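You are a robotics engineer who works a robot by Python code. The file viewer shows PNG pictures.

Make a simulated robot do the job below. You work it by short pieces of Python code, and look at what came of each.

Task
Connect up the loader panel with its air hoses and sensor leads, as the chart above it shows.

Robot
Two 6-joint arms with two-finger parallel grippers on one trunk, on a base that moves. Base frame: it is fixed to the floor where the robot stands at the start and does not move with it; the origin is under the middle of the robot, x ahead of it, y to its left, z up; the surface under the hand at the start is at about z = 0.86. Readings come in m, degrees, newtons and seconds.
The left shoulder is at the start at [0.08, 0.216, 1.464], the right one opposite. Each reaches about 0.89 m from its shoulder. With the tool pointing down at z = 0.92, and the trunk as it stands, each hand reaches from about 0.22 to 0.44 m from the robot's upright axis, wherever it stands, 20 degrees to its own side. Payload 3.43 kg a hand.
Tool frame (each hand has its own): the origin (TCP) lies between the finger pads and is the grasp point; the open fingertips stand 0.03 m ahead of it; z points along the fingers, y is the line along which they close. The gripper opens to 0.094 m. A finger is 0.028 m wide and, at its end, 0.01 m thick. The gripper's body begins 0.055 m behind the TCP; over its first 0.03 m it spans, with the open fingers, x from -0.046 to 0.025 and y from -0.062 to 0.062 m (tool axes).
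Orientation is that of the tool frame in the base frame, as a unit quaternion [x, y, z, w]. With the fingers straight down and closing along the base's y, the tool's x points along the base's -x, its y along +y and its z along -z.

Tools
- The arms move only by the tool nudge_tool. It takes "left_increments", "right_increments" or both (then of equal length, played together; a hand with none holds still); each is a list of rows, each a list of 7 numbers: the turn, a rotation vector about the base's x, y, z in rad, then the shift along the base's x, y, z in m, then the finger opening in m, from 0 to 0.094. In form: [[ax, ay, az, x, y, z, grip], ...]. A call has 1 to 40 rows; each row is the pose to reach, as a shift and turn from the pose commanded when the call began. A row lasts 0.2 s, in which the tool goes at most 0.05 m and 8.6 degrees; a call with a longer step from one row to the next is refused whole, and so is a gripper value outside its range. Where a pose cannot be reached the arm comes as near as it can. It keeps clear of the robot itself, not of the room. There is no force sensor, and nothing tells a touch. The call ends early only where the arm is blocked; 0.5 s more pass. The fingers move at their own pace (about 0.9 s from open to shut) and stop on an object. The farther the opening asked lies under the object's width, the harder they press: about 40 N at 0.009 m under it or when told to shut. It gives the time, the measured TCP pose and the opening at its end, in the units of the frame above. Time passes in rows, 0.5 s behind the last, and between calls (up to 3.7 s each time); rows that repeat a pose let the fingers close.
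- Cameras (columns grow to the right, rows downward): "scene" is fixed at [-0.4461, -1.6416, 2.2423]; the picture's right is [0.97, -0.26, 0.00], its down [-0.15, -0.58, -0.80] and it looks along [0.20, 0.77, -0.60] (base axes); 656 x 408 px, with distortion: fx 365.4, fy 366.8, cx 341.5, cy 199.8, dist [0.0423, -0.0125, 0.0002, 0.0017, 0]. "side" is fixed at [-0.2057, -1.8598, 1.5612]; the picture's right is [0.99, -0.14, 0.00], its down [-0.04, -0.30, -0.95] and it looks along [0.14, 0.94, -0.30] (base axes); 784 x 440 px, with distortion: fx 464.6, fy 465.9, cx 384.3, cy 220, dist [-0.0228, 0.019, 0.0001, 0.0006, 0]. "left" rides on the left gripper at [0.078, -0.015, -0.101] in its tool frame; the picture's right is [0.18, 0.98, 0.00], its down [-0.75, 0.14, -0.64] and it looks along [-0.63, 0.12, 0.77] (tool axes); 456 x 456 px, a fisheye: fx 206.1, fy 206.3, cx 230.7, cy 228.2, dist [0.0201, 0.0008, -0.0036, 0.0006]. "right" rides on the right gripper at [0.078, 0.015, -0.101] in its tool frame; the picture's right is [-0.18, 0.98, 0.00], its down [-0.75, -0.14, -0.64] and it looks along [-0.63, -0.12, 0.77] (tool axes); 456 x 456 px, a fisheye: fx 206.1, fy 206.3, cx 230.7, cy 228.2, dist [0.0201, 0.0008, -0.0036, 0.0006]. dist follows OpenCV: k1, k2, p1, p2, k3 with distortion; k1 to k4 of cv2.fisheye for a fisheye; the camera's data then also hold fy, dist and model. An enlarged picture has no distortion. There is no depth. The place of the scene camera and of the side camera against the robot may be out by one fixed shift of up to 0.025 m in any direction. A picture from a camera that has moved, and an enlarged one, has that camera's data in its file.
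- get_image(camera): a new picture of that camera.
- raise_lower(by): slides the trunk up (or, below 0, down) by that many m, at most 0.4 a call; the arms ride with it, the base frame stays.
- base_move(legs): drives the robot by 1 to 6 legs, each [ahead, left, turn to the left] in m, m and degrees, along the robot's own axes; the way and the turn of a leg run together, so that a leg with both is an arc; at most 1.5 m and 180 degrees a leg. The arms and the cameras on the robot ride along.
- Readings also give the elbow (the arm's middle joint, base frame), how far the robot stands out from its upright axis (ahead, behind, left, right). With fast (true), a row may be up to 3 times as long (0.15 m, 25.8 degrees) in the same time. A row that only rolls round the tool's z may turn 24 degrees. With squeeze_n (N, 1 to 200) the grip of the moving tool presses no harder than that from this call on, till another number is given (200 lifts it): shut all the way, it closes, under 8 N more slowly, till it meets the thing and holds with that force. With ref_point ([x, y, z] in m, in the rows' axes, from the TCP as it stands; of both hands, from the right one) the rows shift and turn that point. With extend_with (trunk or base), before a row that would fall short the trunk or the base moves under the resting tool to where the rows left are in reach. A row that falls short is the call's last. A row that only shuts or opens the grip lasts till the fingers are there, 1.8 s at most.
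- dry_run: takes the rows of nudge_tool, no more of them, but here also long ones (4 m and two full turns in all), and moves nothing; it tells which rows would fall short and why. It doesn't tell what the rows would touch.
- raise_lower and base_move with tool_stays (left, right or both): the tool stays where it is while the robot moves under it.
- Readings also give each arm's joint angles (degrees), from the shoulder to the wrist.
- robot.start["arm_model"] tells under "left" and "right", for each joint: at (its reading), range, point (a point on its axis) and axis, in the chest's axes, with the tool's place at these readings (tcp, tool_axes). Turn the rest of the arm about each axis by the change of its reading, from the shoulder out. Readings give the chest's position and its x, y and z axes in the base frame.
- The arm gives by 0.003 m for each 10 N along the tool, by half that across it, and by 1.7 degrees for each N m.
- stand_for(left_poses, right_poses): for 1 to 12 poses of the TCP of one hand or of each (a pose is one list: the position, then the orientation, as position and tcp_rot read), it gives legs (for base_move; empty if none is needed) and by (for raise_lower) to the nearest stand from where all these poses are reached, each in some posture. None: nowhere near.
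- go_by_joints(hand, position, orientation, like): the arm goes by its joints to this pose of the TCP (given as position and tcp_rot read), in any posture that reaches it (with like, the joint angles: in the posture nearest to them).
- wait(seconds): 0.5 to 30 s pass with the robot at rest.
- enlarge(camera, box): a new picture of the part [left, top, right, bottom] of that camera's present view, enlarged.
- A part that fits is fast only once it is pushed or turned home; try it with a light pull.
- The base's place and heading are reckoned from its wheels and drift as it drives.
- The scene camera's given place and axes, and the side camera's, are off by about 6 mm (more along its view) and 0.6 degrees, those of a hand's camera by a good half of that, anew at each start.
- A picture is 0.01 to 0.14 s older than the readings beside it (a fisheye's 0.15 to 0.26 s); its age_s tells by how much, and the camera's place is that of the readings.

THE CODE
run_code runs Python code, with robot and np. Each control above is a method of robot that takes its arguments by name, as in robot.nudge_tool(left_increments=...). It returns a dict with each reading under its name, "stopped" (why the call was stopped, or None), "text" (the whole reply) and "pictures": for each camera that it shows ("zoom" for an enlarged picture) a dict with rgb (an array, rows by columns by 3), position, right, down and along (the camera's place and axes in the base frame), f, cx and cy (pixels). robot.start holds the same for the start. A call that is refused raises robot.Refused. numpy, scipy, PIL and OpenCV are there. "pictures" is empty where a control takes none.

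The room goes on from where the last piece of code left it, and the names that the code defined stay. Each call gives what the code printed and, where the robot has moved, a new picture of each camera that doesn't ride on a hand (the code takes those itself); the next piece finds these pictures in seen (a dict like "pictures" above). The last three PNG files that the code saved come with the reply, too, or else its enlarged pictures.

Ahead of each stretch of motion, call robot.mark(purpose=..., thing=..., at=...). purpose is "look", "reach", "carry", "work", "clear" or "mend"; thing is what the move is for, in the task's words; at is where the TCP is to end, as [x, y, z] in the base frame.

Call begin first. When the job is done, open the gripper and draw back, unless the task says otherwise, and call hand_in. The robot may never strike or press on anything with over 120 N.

Request:
begin()

```text
The code runs in /workdir/runs/start0.
t: 0.0
left_position: [0.4569, -0.0523, 0.9992]
left_tcp_rot: [-0.001, 1.0, 0.0, 0.0]
left_width: 0.0942
left_joint angles: [-35.4, 18.8, 0.0, 91.0, 0.0, -109.8, 35.4]
left_elbow: [0.2038, 0.1293, 1.1322]
right_position: [0.3752, -0.4132, 0.9984]
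right_tcp_rot: [0.0, 1.0, 0.0, 0.0]
right_width: 0.0942
right_joint angles: [33.8, 2.2, 0.0, 113.0, 0.0, -115.2, -33.8]
right_elbow: [0.1232, -0.2443, 1.1037]
trunk travel left (down, up): [-0.795, 0.045]
robot x, y, heading: [-0.0001, 0.0002, -0.1]
stands out: [0.511, 0.332, 0.313, 0.475]
chest position: [0.0006, -0.0003, 1.463]
chest axes: [[1.0, 0.0, -0.0002], [0.0, 1.0, 0.0001], [0.0002, -0.0001, 1.0]]
at 0 s; pictures: scene, side
```

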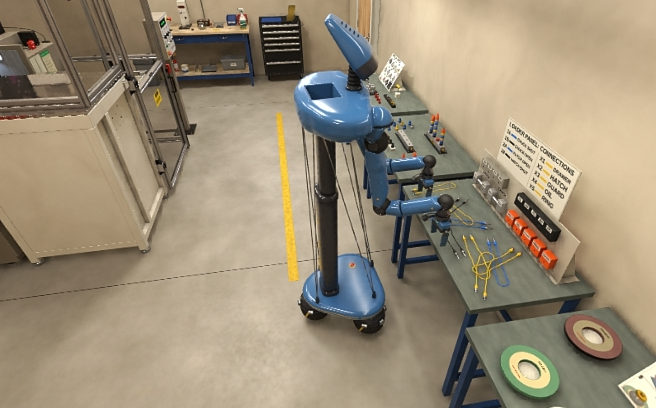

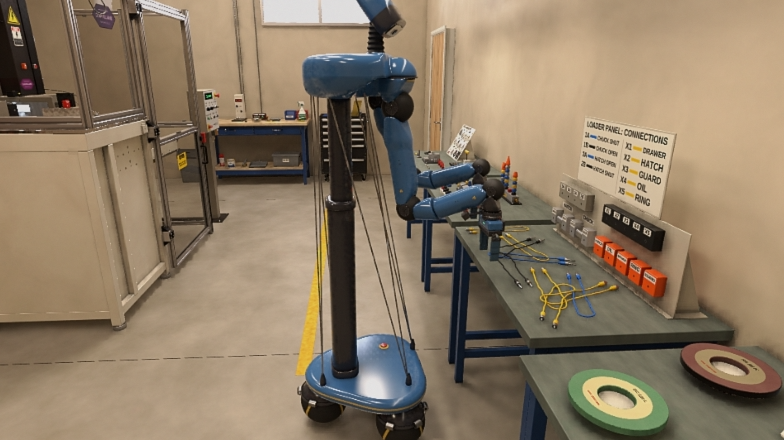

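```python
from PIL import Image
import json
print({k:v for k,v in robot.start.items() if k not in('pictures','text')})
def save(p,name,scale=1):
    im=Image.fromarray(p['rgb'])
    if scale!=1: im=im.resize((int(im.width*scale),int(im.height*scale)),Image.LANCZOS)
    im.save(name)
r=robot.enlarge(camera='side',box=[540,105,710,330]); z1=r['pictures']['zoom']; print(z1['rgb'].shape, {k:v for k,v in z1.items() if k!='rgb'})
save(z1,'a.png')
r=robot.get_image(camera='left'); L0=r['pictures']['left']; save(L0,'b.png',2); print({k:v for k,v in L0.items() if k!='rgb'})
r=robot.get_image(camera='right'); R0=r['pictures']['right']; save(R0,'c.png',2)
```

```text
{'stopped': None, 't': 0.0, 'left_position': [0.4569, -0.0523, 0.9992], 'left_tcp_rot': [-0.001, 1.0, 0.0, 0.0], 'left_width': 0.0942, 'left_joint angles': [-35.4, 18.8, 0.0, 91.0, 0.0, -109.8, 35.4], 'left_elbow': [0.2038, 0.1293, 1.1322], 'right_position': [0.3752, -0.4132, 0.9984], 'right_tcp_rot': [0.0, 1.0, 0.0, 0.0], 'right_width': 0.0942, 'right_joint angles': [33.8, 2.2, 0.0, 113.0, 0.0, -115.2, -33.8], 'right_elbow': [0.1232, -0.2443, 1.1037], 'trunk travel left (down, up)': [-0.795, 0.045], 'robot x, y, heading': [-0.0001, 0.0002, -0.1], 'stands out': [0.511, 0.332, 0.313, 0.475], 'chest position': [0.0006, -0.0003, 1.463], 'chest axes': [[1.0, 0.0, -0.0002], [0.0, 1.0, 0.0001], [0.0002, -0.0001, 1.0]], 'arm_model': {'left': {'at': [-35.36, 18.8, 0.0, 90.97, 0.0, -109.77, 35.36], 'range': [[-107.0, 107.0], [-66.0, 124.0], [0.0, 0.0], [2.0, 147.0], [-164.0, 164.0], [-115.0, 115.0], [-172.0, 172.0]], 'point': [[0.0797, 0.2158, 0.1021], [0.0797, 0.2158, 0.0002], [0.1083, 0.1955, -0.1027], [0.2036, 0.1279, -0.331], [0.2918, 0.0653, -0.3314], [0.4575, -0.0523, -0.2583], [0.4575, -0.0523, -0.3283]], 'axis': [[-0.0002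, 0.0001, 1.0], [-0.5787, -0.8155, 0.0], [0.0, 0.0, 0.0], [-0.5787, -0.8155, 0.0], [-0.7674, 0.5446, -0.3383], [-0.5787, -0.8155, -0.0001], [-0.0002, 0.0, 1.0]], 'slides': [False, False, False, False, False, False, False], 'tcp': [0.4575, -0.0523, -0.4633], 'tool_axes': [[-1.0, 0.0, -0.0002], [0.0, 1.0, 0.0], [0.0002, 0.0, -1.0]]}, 'right': {'at': [33.78, 2.2, 0.0, 113.01, -0.01, -115.16, -33.78], 'range': [[-107.0, 107.0], [-66.0, 124.0], [0.0, 0.0], [2.0, 147.0], [-164.0, 164.0], [-115.0, 115.0], [-172.0, 172.0]], 'point': [[0.0797, -0.2155, 0.1021], [0.0797, -0.2155, 0.0002], [0.0832, -0.2178, -0.1084], [0.1221, -0.2438, -0.3605], [0.2116, -0.3037, -0.3507], [0.374, -0.4123, -0.2586], [0.3741, -0.4124, -0.3286]], 'axis': [[0.0002, -0.0001, -1.0], [-0.556, -0.8312, 0.0], [0.0, 0.0, 0.0], [-0.556, -0.8312, 0.0], [0.7519, -0.503, 0.4262], [-0.556, -0.8312, 0.0001], [0.0009, -0.0006, -1.0]], 'slides': [False, False, False, False, False, False, False], 'tcp': [0.3742, -0.4124, -0.4636], 'tool_axes': [[-1.0, 0.0001, -0.0009], [0.0001, 1.0, -0.0006], [0.0009, -0.0006, -1.0]]}}}
(443, 784, 3) {'position': array([-0.2057, -1.8598,  1.5612]), 'right': array([ 0.9899, -0.1416,  0.    ]), 'down': array([-0.0427, -0.2985, -0.9535]), 'along': array([ 0.1351,  0.9438, -0.3015]), 'f': 912.7, 'cx': -10.8, 'cy': 226.6, 'age_s': 0.081}
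{'position': array([ 0.3804, -0.0675,  1.0993]), 'right': array([-1.853e-01,  9.827e-01, -2.000e-04]), 'down': array([0.7533, 0.1422, 0.6421]), 'along': array([ 0.6311,  0.1188, -0.7666]), 'f': 206.1, 'cx': 230.7, 'cy': 228.2, 'fy': 206.3, 'dist': array([ 0.0201,  0.0008, -0.0036,  0.0006]), 'model': 'fisheye', 'age_s': 0.223}
at 0 s; pictures: a.png, b.png, c.png
```

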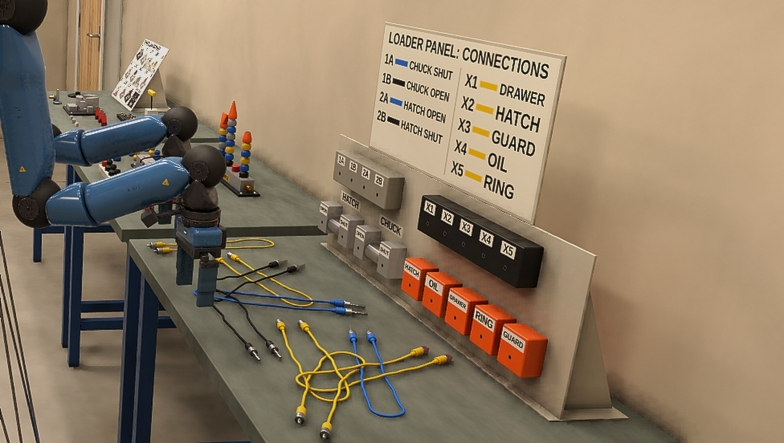

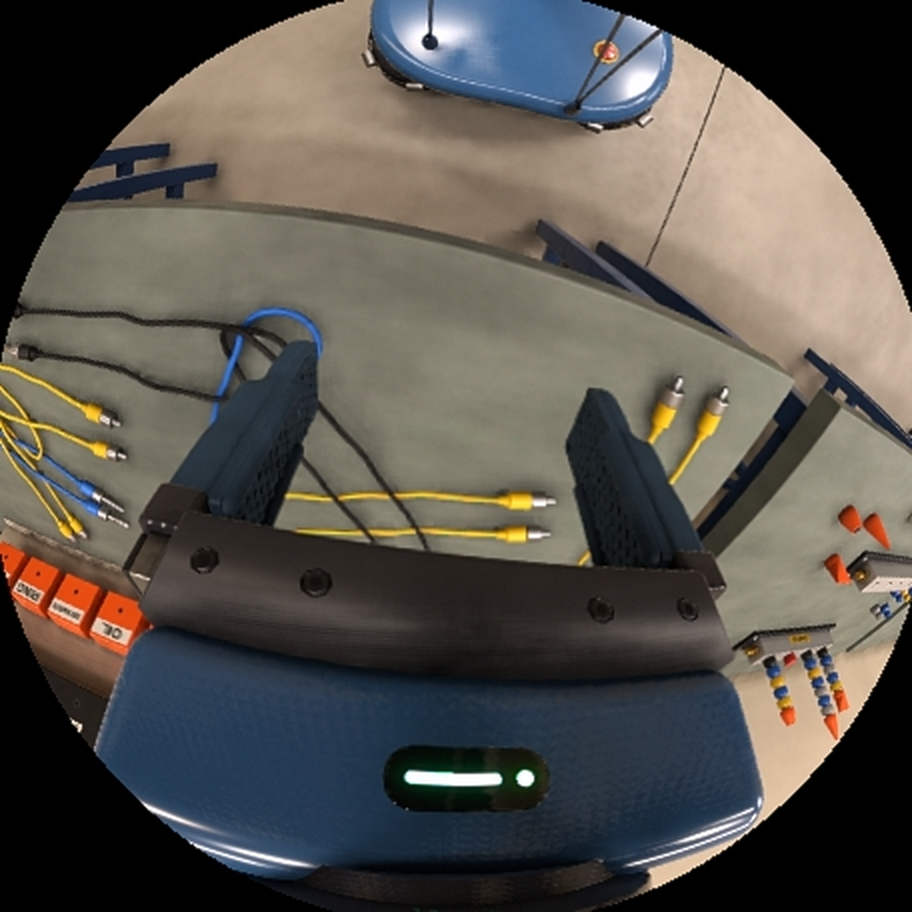

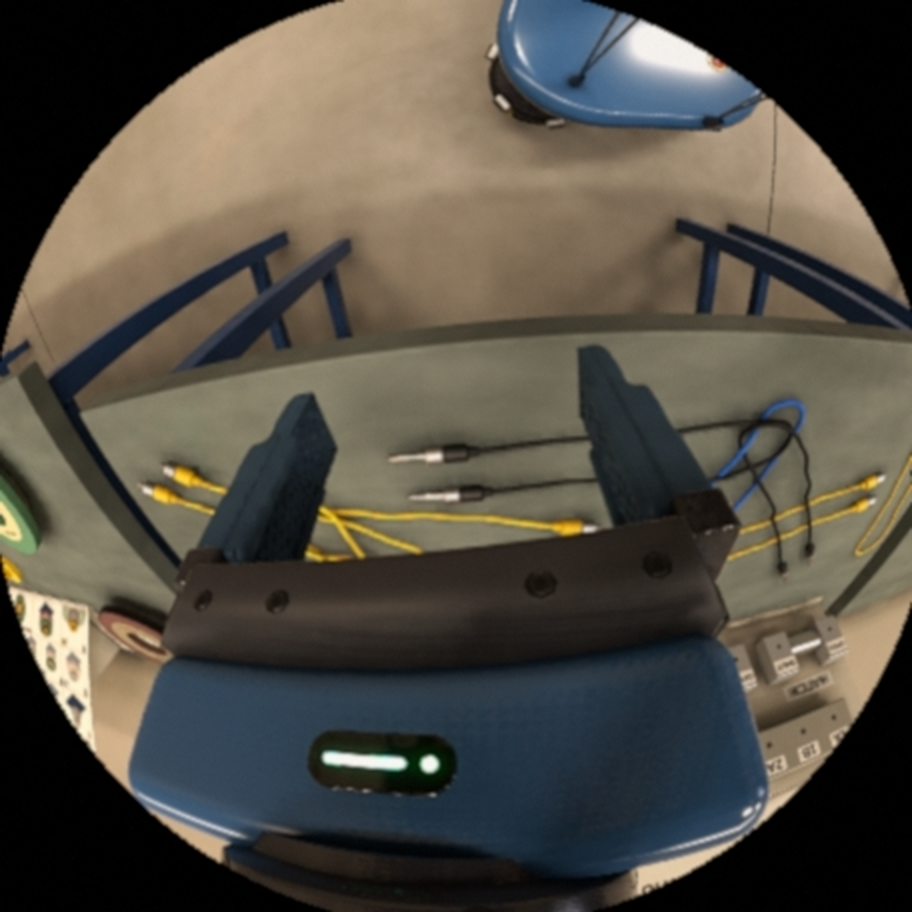

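```python
def zoom(cam,box,name=None,scale=1):
    p=robot.enlarge(camera=cam,box=box)['pictures']['zoom']
    if name: save(p,name,scale)
    return p
zs1=zoom('side',[545,170,675,305],'a.png',2)
zs2=zoom('scene',[465,140,580,280],'b.png',2)
zs3=zoom('scene',[415,175,535,305],'c.png',2)
for z in (zs1,zs2,zs3): print(z['rgb'].shape, {k:v for k,v in z.items() if k!='rgb'})
```

```text
(443, 784, 3) {'position': array([-0.2057, -1.8598,  1.5612]), 'right': array([ 0.9899, -0.1416,  0.    ]), 'down': array([-0.0427, -0.2985, -0.9535]), 'along': array([ 0.1351,  0.9438, -0.3015]), 'f': 1521.9, 'cx': -350.3, 'cy': 164.2, 'age_s': 0.081}
(412, 656, 3) {'position': array([-0.4461, -1.6416,  2.2423]), 'right': array([ 0.9667, -0.2559,  0.    ]), 'down': array([-0.1532, -0.5787, -0.8011]), 'along': array([ 0.205 ,  0.7744, -0.5986]), 'f': 1086.1, 'cx': -202.1, 'cy': 176.0, 'age_s': 0.061}
(412, 656, 3) {'position': array([-0.4461, -1.6416,  2.2423]), 'right': array([ 0.9667, -0.2559,  0.    ]), 'down': array([-0.1532, -0.5787, -0.8011]), 'along': array([ 0.205 ,  0.7744, -0.5986]), 'f': 1167.1, 'cx': -93.7, 'cy': 78.6, 'age_s': 0.061}
at 0 s; pictures: a.png, b.png, c.png
```

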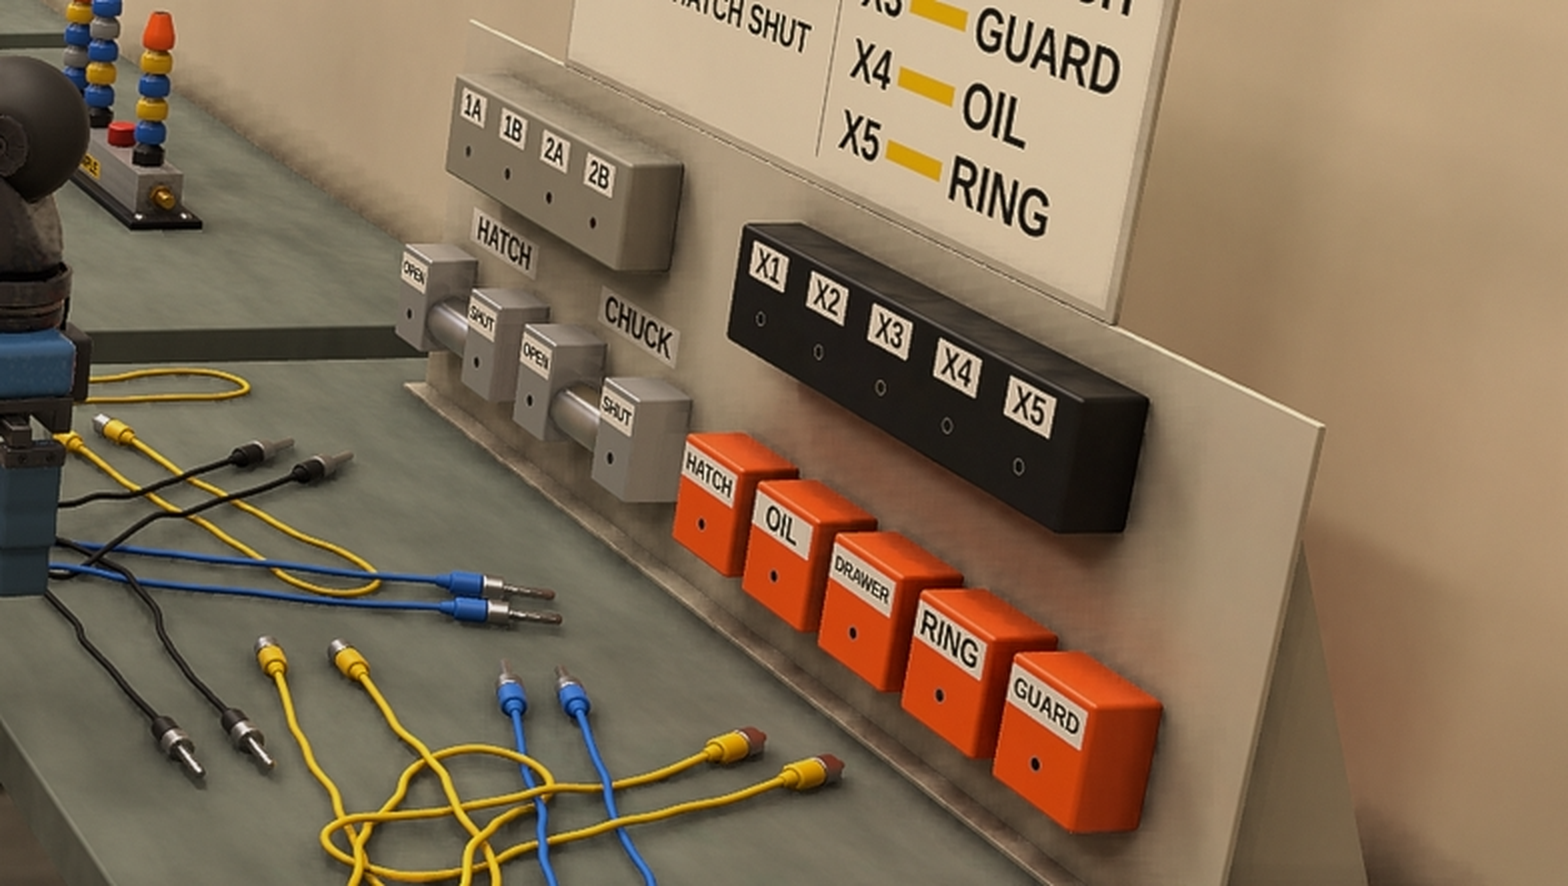

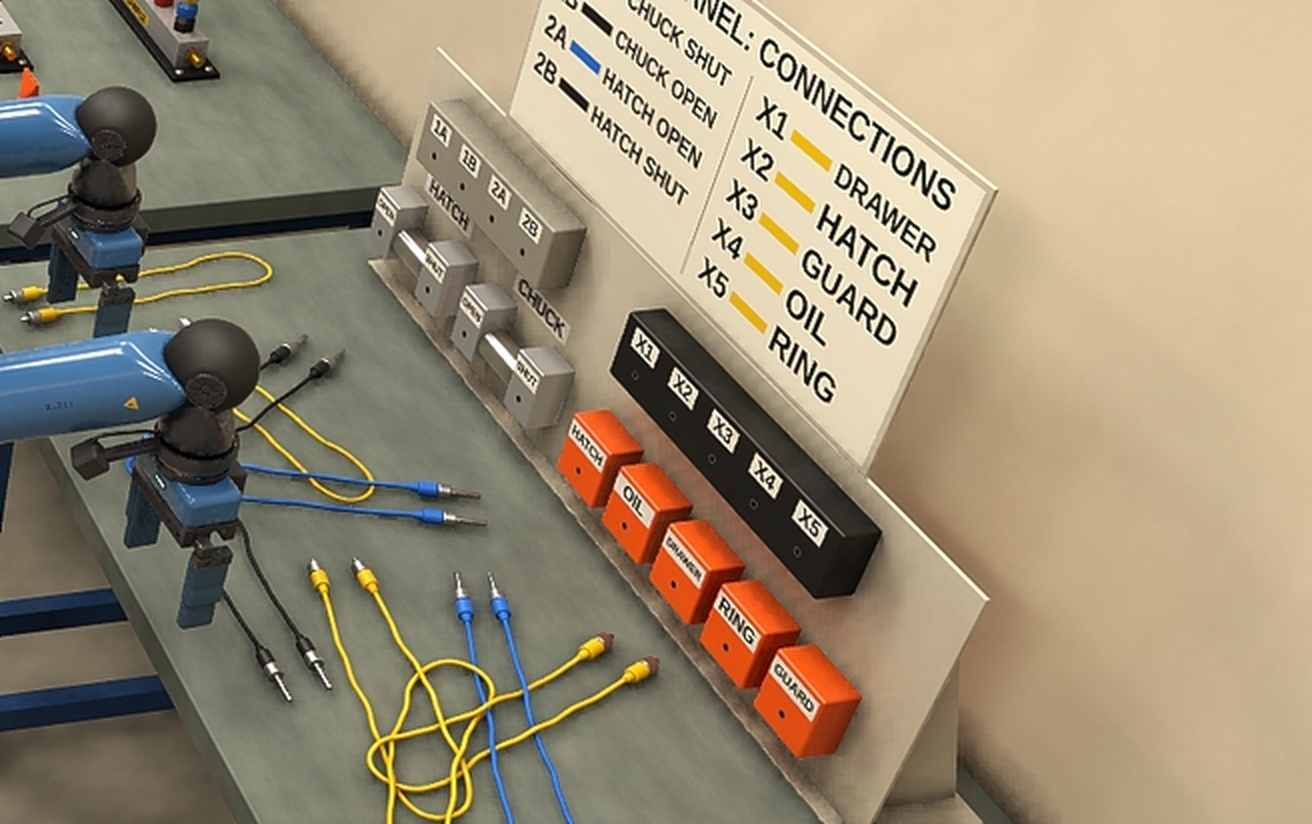

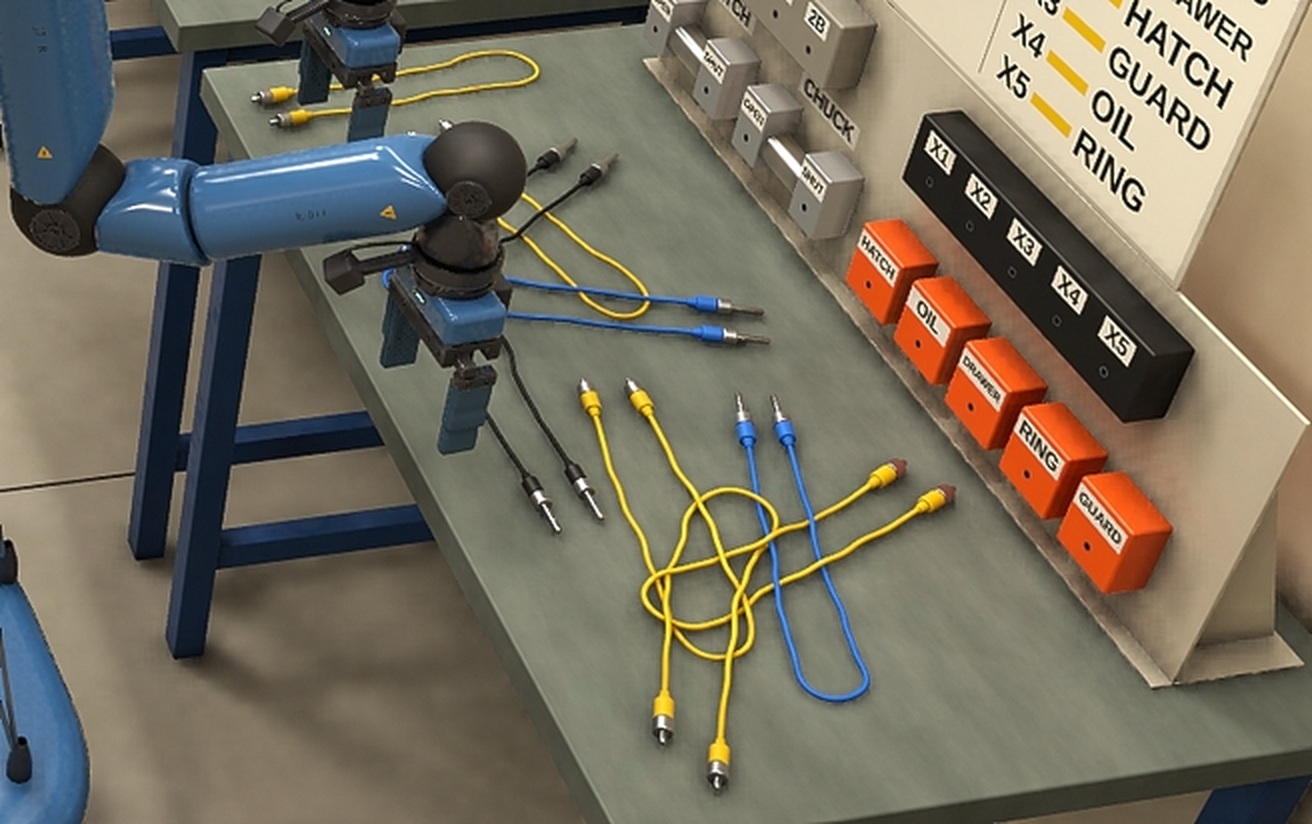

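```python
zs4=zoom('side',[525,255,625,335],'a.png',2)
zs5=zoom('scene',[455,225,530,305],'b.png',2)
zs6=zoom('side',[460,215,590,295],'c.png',2)
for z in (zs4,zs5,zs6): print(z['rgb'].shape, {k:v for k,v in z.items() if k in('f','cx','cy')})
```

```text
(443, 784, 3) {'f': 2567.4, 'cx': -665.5, 'cy': -193.4}
(412, 656, 3) {'f': 1901.5, 'cx': -448.9, 'cy': -129.2}
(443, 784, 3) {'f': 2575.4, 'cx': -390.2, 'cy': 27.5}
at 0 s; pictures: a.png, b.png, c.png
```

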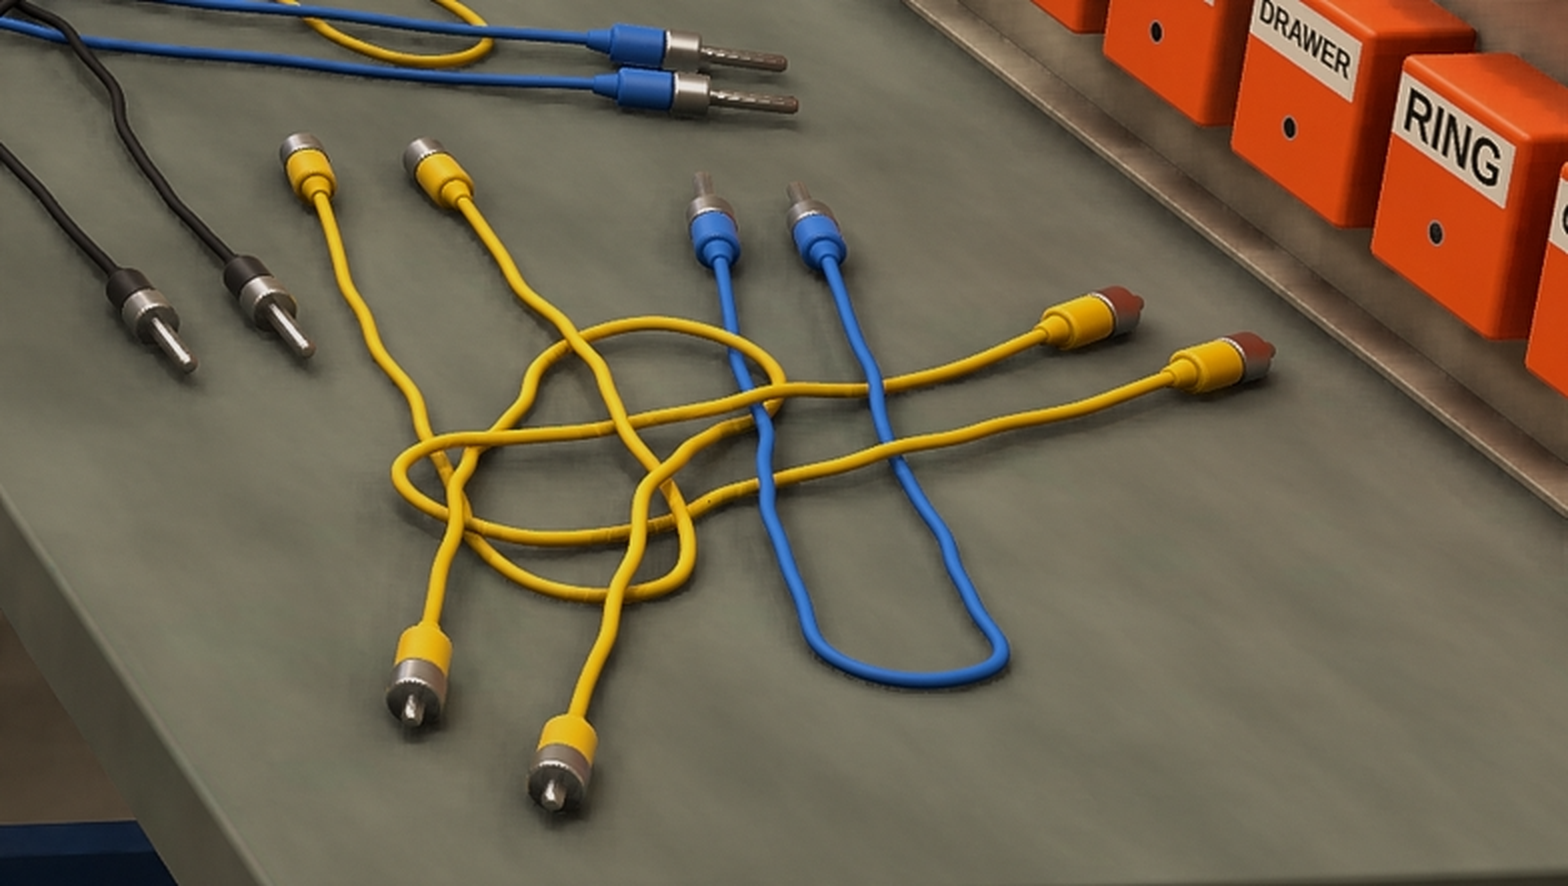

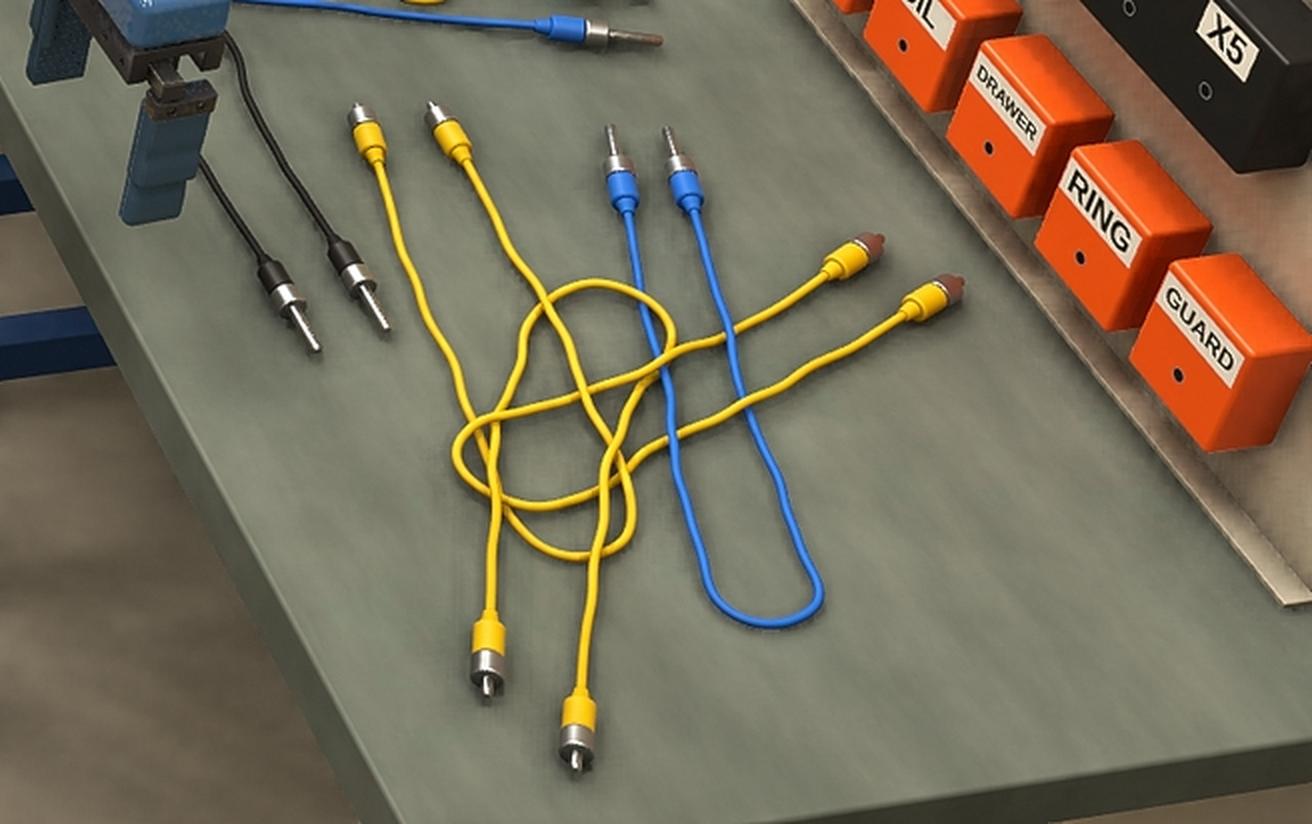

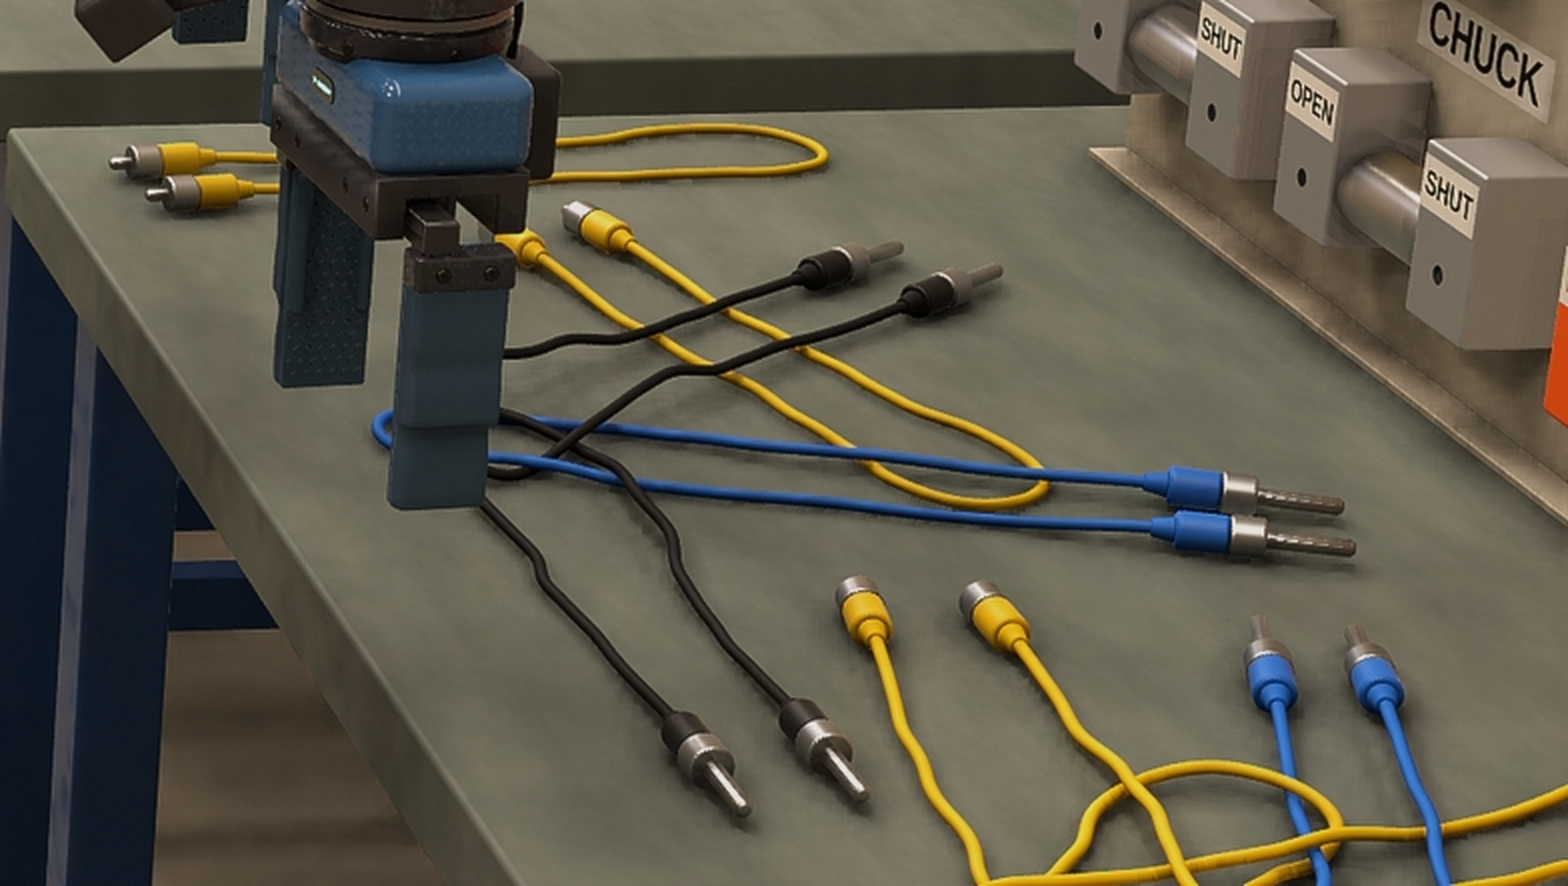

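```python
import cv2
from scipy.spatial.transform import Rotation as Rot
from scipy.optimize import least_squares
np.set_printoptions(precision=4,suppress=True,linewidth=160)
def camR(p): return np.array([p['right'],p['down'],p['along']]).T
def ray(p,u,v,s=1):
    u=(u+0.5)/s-0.5; v=(v+0.5)/s-0.5
    x=(u-p['cx'])/p['f']; y=(v-p['cy'])/p.get('fy',p['f'])
    if p.get('model')=='fisheye':
        td=np.hypot(x,y); k=p['dist']; th=td
        for _ in range(20): th=td/(1+k[0]*th**2+k[1]*th**4+k[2]*th**6+k[3]*th**8)
        d=np.array([x/td*np.sin(th),y/td*np.sin(th),np.cos(th)])
    elif 'dist' in p and p['dist'] is not None:
        q=cv2.undistortPoints(np.array([[[x,y]]],float),np.eye(3),np.array(p['dist'],float))[0,0]; d=np.array([q[0],q[1],1])
    else: d=np.array([x,y,1.])
    d=camR(p)@d
    return np.array(p['position'],float),d/np.linalg.norm(d)
def proj(p,X,s=1):
    X=np.atleast_2d(X); q=(X-p['position'])@camR(p)
    if p.get('model')=='fisheye':
        r=np.hypot(q[:,0],q[:,1]); th=np.arctan2(r,q[:,2]); k=p['dist']
        td=th*(1+k[0]*th**2+k[1]*th**4+k[2]*th**6+k[3]*th**8); x=q[:,0]/r*td; y=q[:,1]/r*td
    else:
        x=q[:,0]/q[:,2]; y=q[:,1]/q[:,2]
        if 'dist' in p and p['dist'] is not None:
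            k=p['dist']; r2=x*x+y*y; c=1+k[0]*r2+k[1]*r2**2+k[4]*r2**3
            x,y=x*c+2*k[2]*x*y+k[3]*(r2+2*x*x), y*c+k[2]*(r2+2*y*y)+2*k[3]*x*y
    uv=np.c_[x*p['f']+p['cx'],y*p.get('fy',p['f'])+p['cy']]
    return (uv+0.5)*s-0.5
def tri(rays):
    A=np.zeros((3,3));b=np.zeros(3)
    for o,d in rays:
        M=np.eye(3)-np.outer(d,d);A+=M;b+=M@o
    X=np.linalg.solve(A,b)
    return X,[np.linalg.norm(np.cross(X-o,d)) for o,d in rays]
def onz(r,z): o,d=r; return o+d*(z-o[2])/d[2]
names=['1A','1B','2A','2B','HO','HS','CO','CS','X1','X2','X3','X4','X5','HATCH','OIL','DRAWER','RING','GUARD']
s1=[(468,151),(507,174),(549,198),(592,223),(409,314),(476,362),(529,400),(610,458),(761,318),(818,352),(881,387),(947,425),(1019,466),(701,524),(773,576),(852,633),(939,695),(1035,764)]
s2=[(434,156),(462,186),(491,219),(522,252),(380,233),(430,290),(468,335),(520,397),(635,375),(672,416),(712,459),(753,504),(797,552),(578,470),(624,526),(674,584),(726,647),(781,714)]
S0={}
for n,a,b in zip(names,s1,s2):
    X,e=tri([ray(zs1,*a,2),ray(zs2,*b,2)]); S0[n]=X; print(n,X,np.round(e,4))
# plug tips
for n,a,b in [('Yc1',(413,716),(488,689)),('Yc2',(553,800),(577,762)),('K1',(191,366),(316,347)),('K2',(307,351),(386,328)),('B1',(702,176),(612,127)),('B2',(795,185),(668,129)),('Yb1',(1142,302),(884,239)),('Yb2',(1274,349),(963,281)),('Bf',(797,105),(662,40))]:
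    X,e=tri([ray(zs4,*a,2),ray(zs5,*b,2)]); print(n,X,np.round(e,4))
```

```text
1A [ 0.8586 -0.0182  1.0667] [0.0131 0.0131]
1B [ 0.8556 -0.0743  1.0654] [0.013 0.013]
2A [ 0.8502 -0.1344  1.0652] [0.0124 0.0124]
2B [ 0.8456 -0.1929  1.0651] [0.0126 0.0126]
HO [0.8611 0.0373 0.9356] [0.0136 0.0136]
HS [ 0.8521 -0.073   0.9368] [0.0143 0.0143]
CO [ 0.8443 -0.1542  0.938 ] [0.0144 0.0144]
CS [ 0.8418 -0.2517  0.9333] [0.0132 0.0132]
X1 [ 0.8307 -0.3889  1.0647] [0.0115 0.0115]
X2 [ 0.8263 -0.4469  1.0637] [0.0114 0.0114]
X3 [ 0.8219 -0.5063  1.0639] [0.0111 0.0111]
X4 [ 0.8173 -0.5647  1.0635] [0.0109 0.0109]
X5 [ 0.8123 -0.6242  1.0636] [0.0107 0.0107]
HATCH [ 0.8315 -0.3624  0.9328] [0.0119 0.0119]
OIL [ 0.8239 -0.4424  0.9333] [0.0115 0.0115]
DRAWER [ 0.819  -0.5198  0.9326] [0.0117 0.0117]
RING [ 0.8122 -0.5988  0.9328] [0.0112 0.0112]
GUARD [ 0.8063 -0.6765  0.932 ] [0.0105 0.0105]
Yc1 [ 0.4379 -0.7169  0.8679] [0.0085 0.0085]
Yc2 [ 0.454  -0.7632  0.8681] [0.0087 0.0087]
K1 [ 0.4698 -0.5049  0.8672] [0.0089 0.0089]
K2 [ 0.5084 -0.5035  0.8691] [0.0094 0.0094]
B1 [ 0.6938 -0.4061  0.8743] [0.0113 0.0113]
B2 [ 0.7233 -0.4131  0.8722] [0.0113 0.0113]
Yb1 [ 0.7825 -0.514   0.8725] [0.0112 0.0112]
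Yb2 [ 0.8036 -0.5495  0.8716] [0.0109 0.0109]
Bf [ 0.7608 -0.3493  0.872 ] [0.0117 0.0117]
at 0 s; pictures: none, as the robot has not moved
```

```python
zl1=zoom('left',[215,170,395,300],'a.png',2)
zl2=zoom('left',[0,135,140,335],'b.png',2)
zr1=zoom('right',[170,190,330,290],'c.png',2)
for z in (zl1,zl2,zr1): print(z['rgb'].shape, {k:v for k,v in z.items() if k!='rgb'})
```

```text
(456, 456, 3) {'position': array([ 0.3804, -0.0675,  1.0993]), 'right': array([-0.1853,  0.9827, -0.0002]), 'down': array([0.7533, 0.1422, 0.6421]), 'along': array([ 0.6311,  0.1188, -0.7666]), 'f': 400.2, 'cx': 31.7, 'cy': 208.8, 'age_s': 0.223}
(456, 456, 3) {'position': array([ 0.3804, -0.0675,  1.0993]), 'right': array([-0.1853,  0.9827, -0.0002]), 'down': array([0.7533, 0.1422, 0.6421]), 'along': array([ 0.6311,  0.1188, -0.7666]), 'f': 106.3, 'cx': 227.8, 'cy': 227.8, 'age_s': 0.223}
(456, 456, 3) {'position': array([ 0.2978, -0.3975,  1.1013]), 'right': array([ 0.1856,  0.9826, -0.0009]), 'down': array([ 0.7529, -0.1416,  0.6427]), 'along': array([ 0.6315, -0.1199, -0.7661]), 'f': 537.4, 'cx': 167.4, 'cy': 192.4, 'age_s': 0.238}
at 0 s; pictures: a.png, b.png, c.png
```

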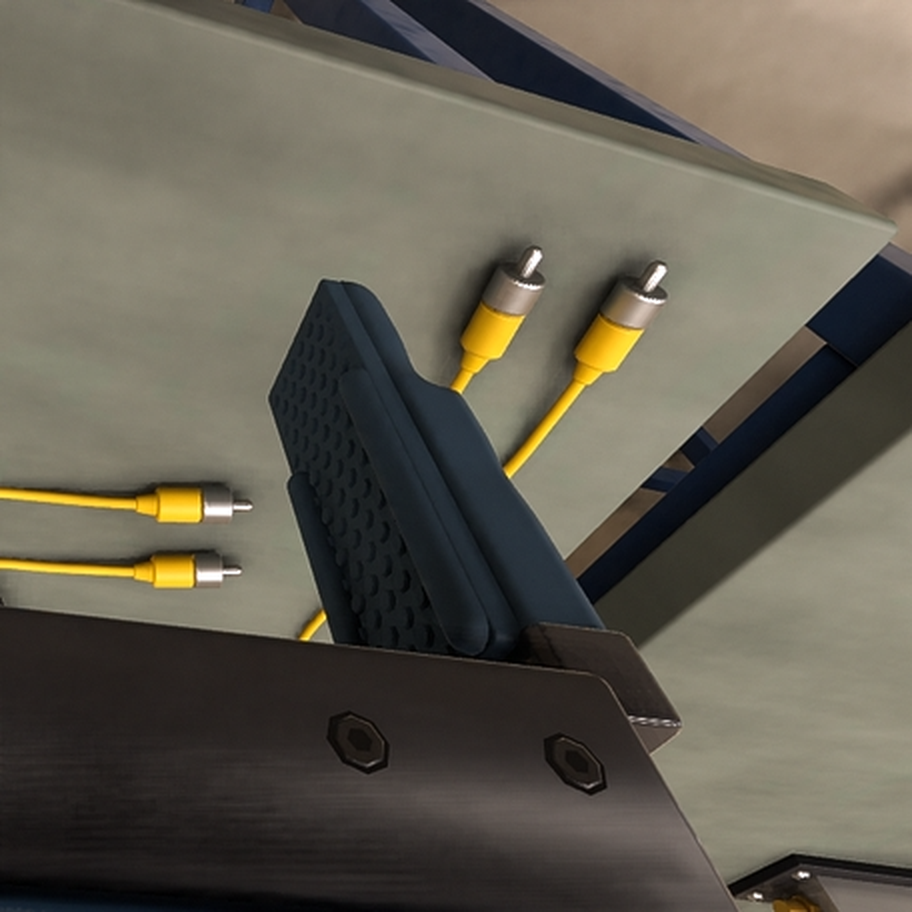

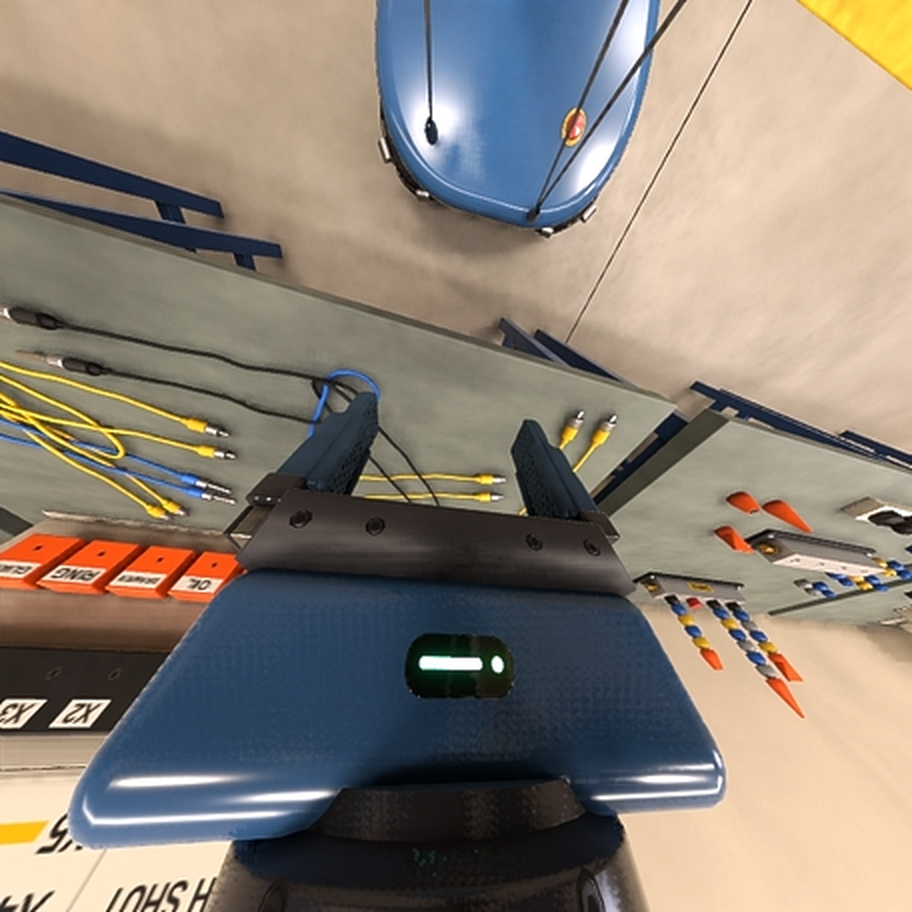

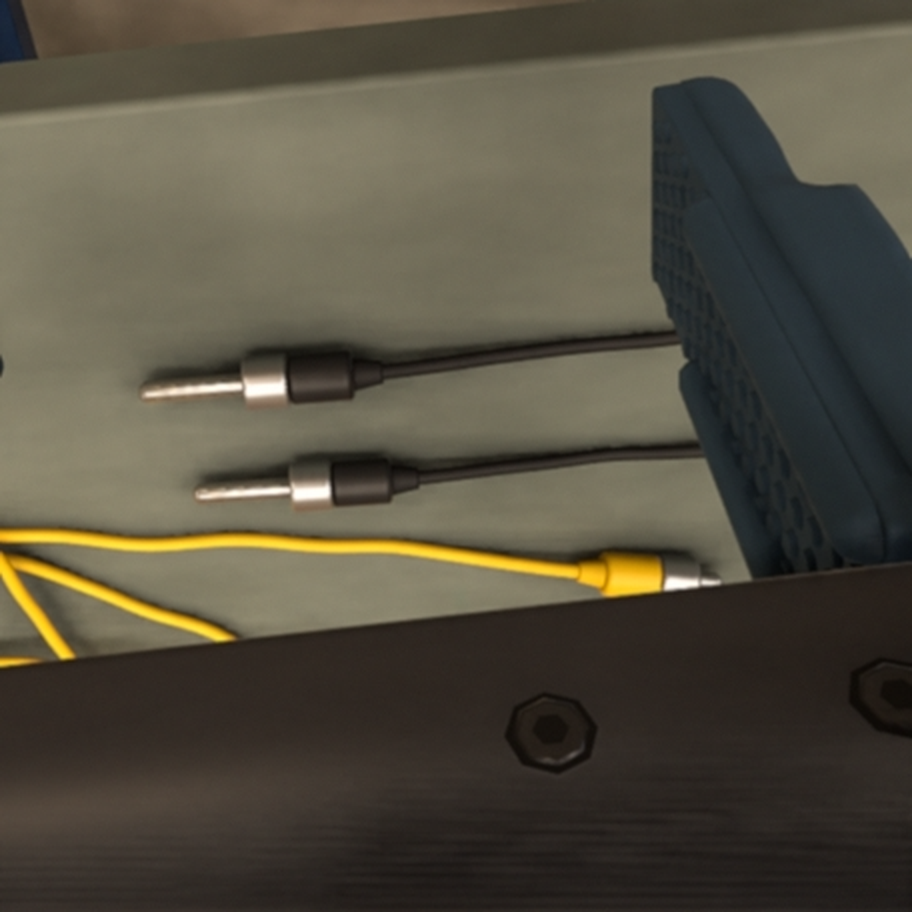

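```python
zl3=zoom('left',[8,270,75,345],'a.png',2)
zr2=zoom('right',[365,300,430,385],'b.png',2)
zl4=zoom('left',[20,190,80,280],'c.png',2)
for z in (zl3,zr2,zl4): print(z['rgb'].shape, {k:v for k,v in z.items() if k in('f','cx','cy','along')})
```

```text
(456, 456, 3) {'along': array([ 0.6311,  0.1188, -0.7666]), 'f': 241.0, 'cx': 516.8, 'cy': -61.1}
(456, 456, 3) {'along': array([ 0.6315, -0.1199, -0.7661]), 'f': 264.8, 'cx': -112.1, 'cy': -112.1}
(456, 456, 3) {'along': array([ 0.6311,  0.1188, -0.7666]), 'f': 612.1, 'cx': 997.1, 'cy': 194.1}
at 0 s; pictures: a.png, b.png, c.png
```

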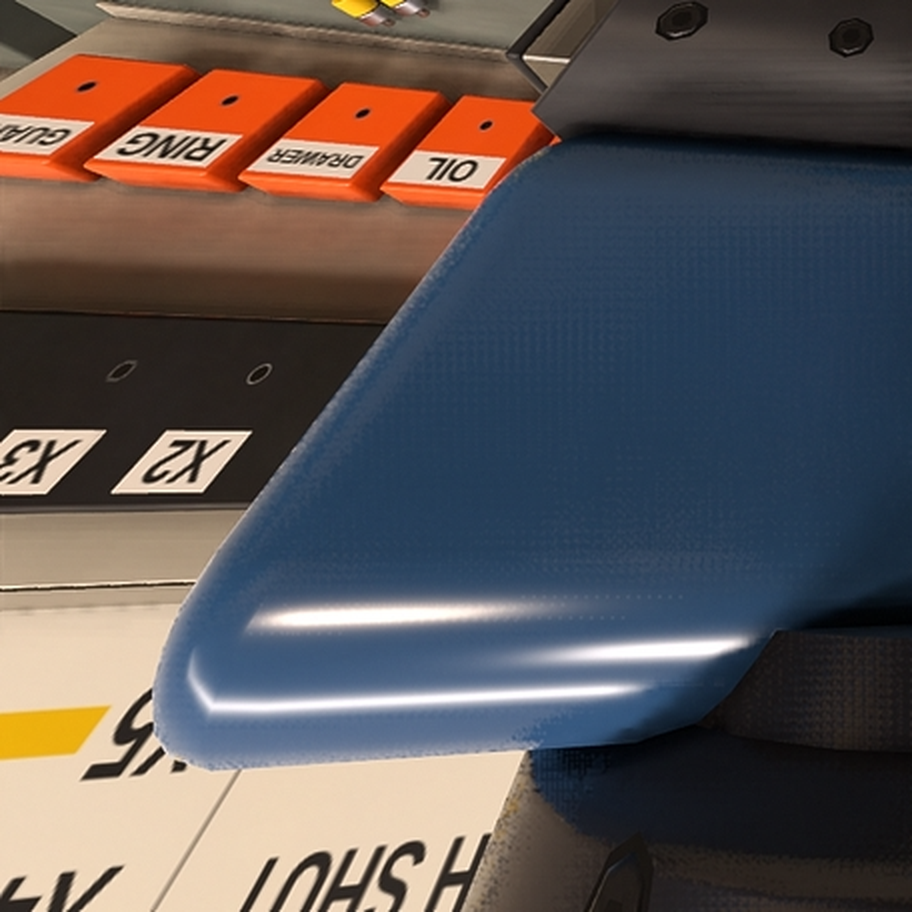

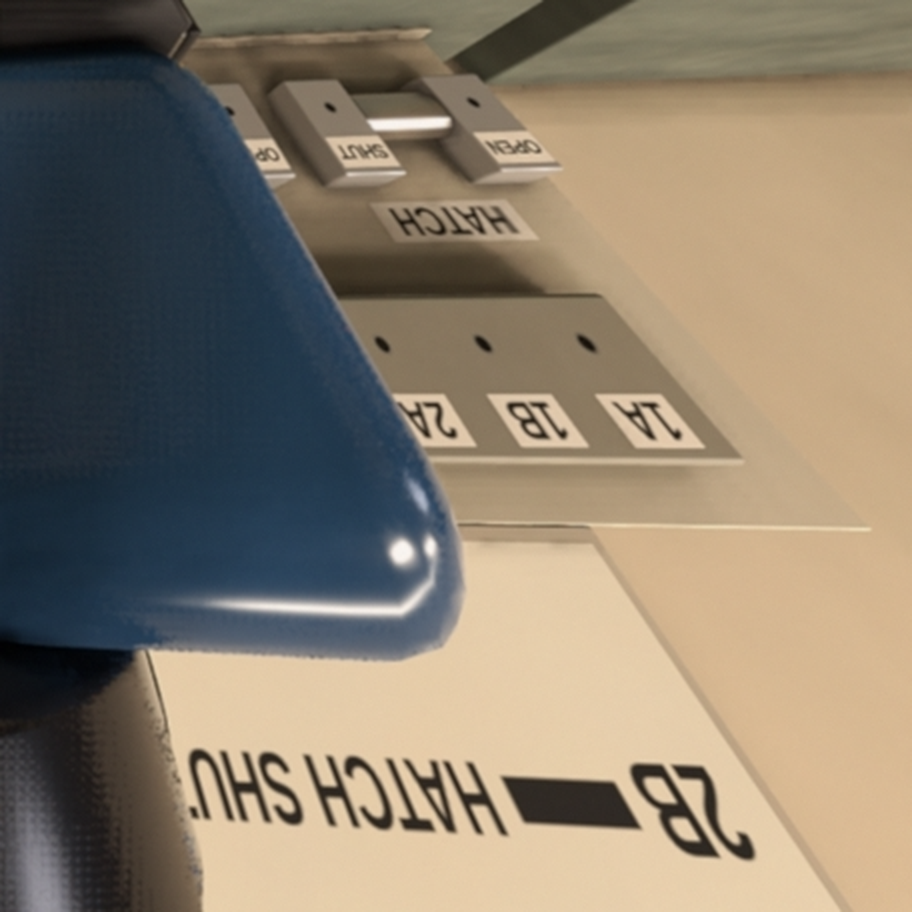

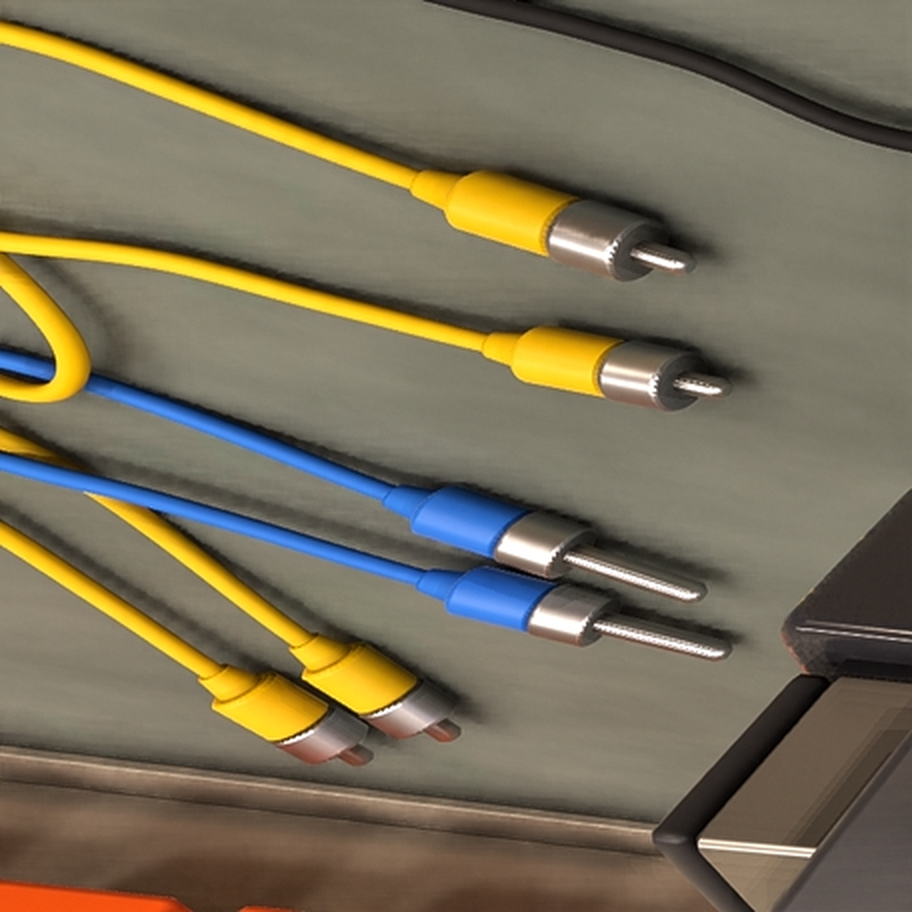

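```python
def blob(p,u,v,s=1,r=6,ring=False):
    # dark blob centroid round (u,v) given in scaled px; returns unscaled px
    g=p['rgb'].astype(float).mean(2); u=(u+.5)/s-.5; v=(v+.5)/s-.5
    for it in range(4):
        yy,xx=np.mgrid[int(v)-r-1:int(v)+r+3,int(u)-r-1:int(u)+r+3]
        sub=g[yy,xx]; d=np.hypot(xx-u,yy-v); bg=np.median(sub[(d>r-1)&(d<r+1.5)])
        w=(sub-bg) if ring else (bg-sub)
        w=np.clip(w-0.25*w[d<r].max(),0,None)*(d<r)
        u=(w*xx).sum()/w.sum(); v=(w*yy).sum()/w.sum()
    return u,v
zA=zoom('side',[548,185,625,258]); zB=zoom('side',[590,208,680,281]); zC=zoom('side',[585,235,680,305])
zD=zoom('scene',[465,165,530,225]); zE=zoom('scene',[495,200,570,272])
OBS=[] # (cam key, pic, name, u, v, sigma px)
def reproj(p1,uv,s,p2):
    o,d=ray(p1,*uv,s); return proj(p2,o+d)[0]
for n,a,b in zip(names,s1,s2):
    for key,src,uv,cands in (('side',zs1,a,(zA,zB,zC)),('scene',zs2,b,(zD,zE))):
        for z in cands:
            q=reproj(src,uv,2,z); H,W=z['rgb'].shape[:2]
            if 14<q[0]<W-14 and 14<q[1]<H-14:
                u,v=blob(z,*q,1,r=9,ring=n[0]=='X'); OBS.append((key,z,n,u,v,0.4)); print(key,n,np.round([u-q[0],v-q[1]],1),end='; '); break
print()
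for n,uv in dict(GUARD=(87,86),RING=(230,100),DRAWER=(362,113),OIL=(486,125),X3=(121,371),X2=(259,373)).items():
    u,v=blob(zl3,*uv,2,r=9,ring=n[0]=='X'); OBS.append(('left',zl3,n,u,v,0.6)); print(n,u*2+.5,v*2+.5)
for n,uv in {'HO':(474,102),'HS':(330,107),'2A':(382,344),'1B':(483,344),'1A':(587,344)}.items():
    u,v=blob(zr2,*uv,2,r=7); OBS.append(('right',zr2,n,u,v,0.6)); print(n,u*2+.5,v*2+.5)
zF=zoom('scene',[425,175,500,235],'a.png',2)
zr3=zoom('right',[65,220,125,265],'b.png',2)
zr4=zoom('right',[380,225,450,300],'c.png',2)
```

```text
side 1A [-0.1  0.9]; side 1B [-0.   0.2]; scene 1B [0.6 1.1]; side 2A [-0.4 -0. ]; scene 2A [ 1.  -0.1]; side 2B [0.5 0.1]; scene 2B [0.6 0.4]; side HO [-0.   0.1]; scene HO [0.2 0.1]; side HS [0.1 0.3]; scene HS [-2.7  0.1]; side CO [0.4 0.7]; scene CO [-4.  -0.9]; side CS [-0.3  0.5]; scene CS [-1.5  2.7]; side X1 [-0.6  1. ]; scene X1 [0.7 0.5]; side X2 [0.  0.2]; scene X2 [1.2 0.2]; side X3 [-1.1  0.9]; scene X3 [0.3 0.5]; side X4 [-0.6  0.9]; scene X4 [0.5 0.1]; side X5 [-0.6  0.8]; scene X5 [ 0.3 -0.4]; side HATCH [0.1 0.4]; scene HATCH [0.8 1.2]; side OIL [0.5 0.3]; scene OIL [ 0.4 -0.4]; side DRAWER [0.5 0.1]; scene DRAWER [-0.6  0.3]; side RING [0.1 0.8]; scene RING [-0.2  0. ]; side GUARD [-0.3  0.8]; scene GUARD [0.7 0.1]; 
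GUARD 86.36996584831498 86.24031831947936
RING 229.55852345189177 100.08764347456427
DRAWER 362.1913890634821 113.0977372721559
OIL 485.63335823683224 125.03642136720207
X3 121.19054539237476 370.5249615318858
X2 258.66536510747926 373.678166009178
HO 473.0977410947002 102.09860990443093
HS 329.8661531591874 107.09298950658632
2A 381.99070316186885 344.03128834355834
1B 482.7828022298028 343.5289541559198
1A 586.0880791688784 342.92026237961625
at 0 s; pictures: a.png, b.png, c.png
```

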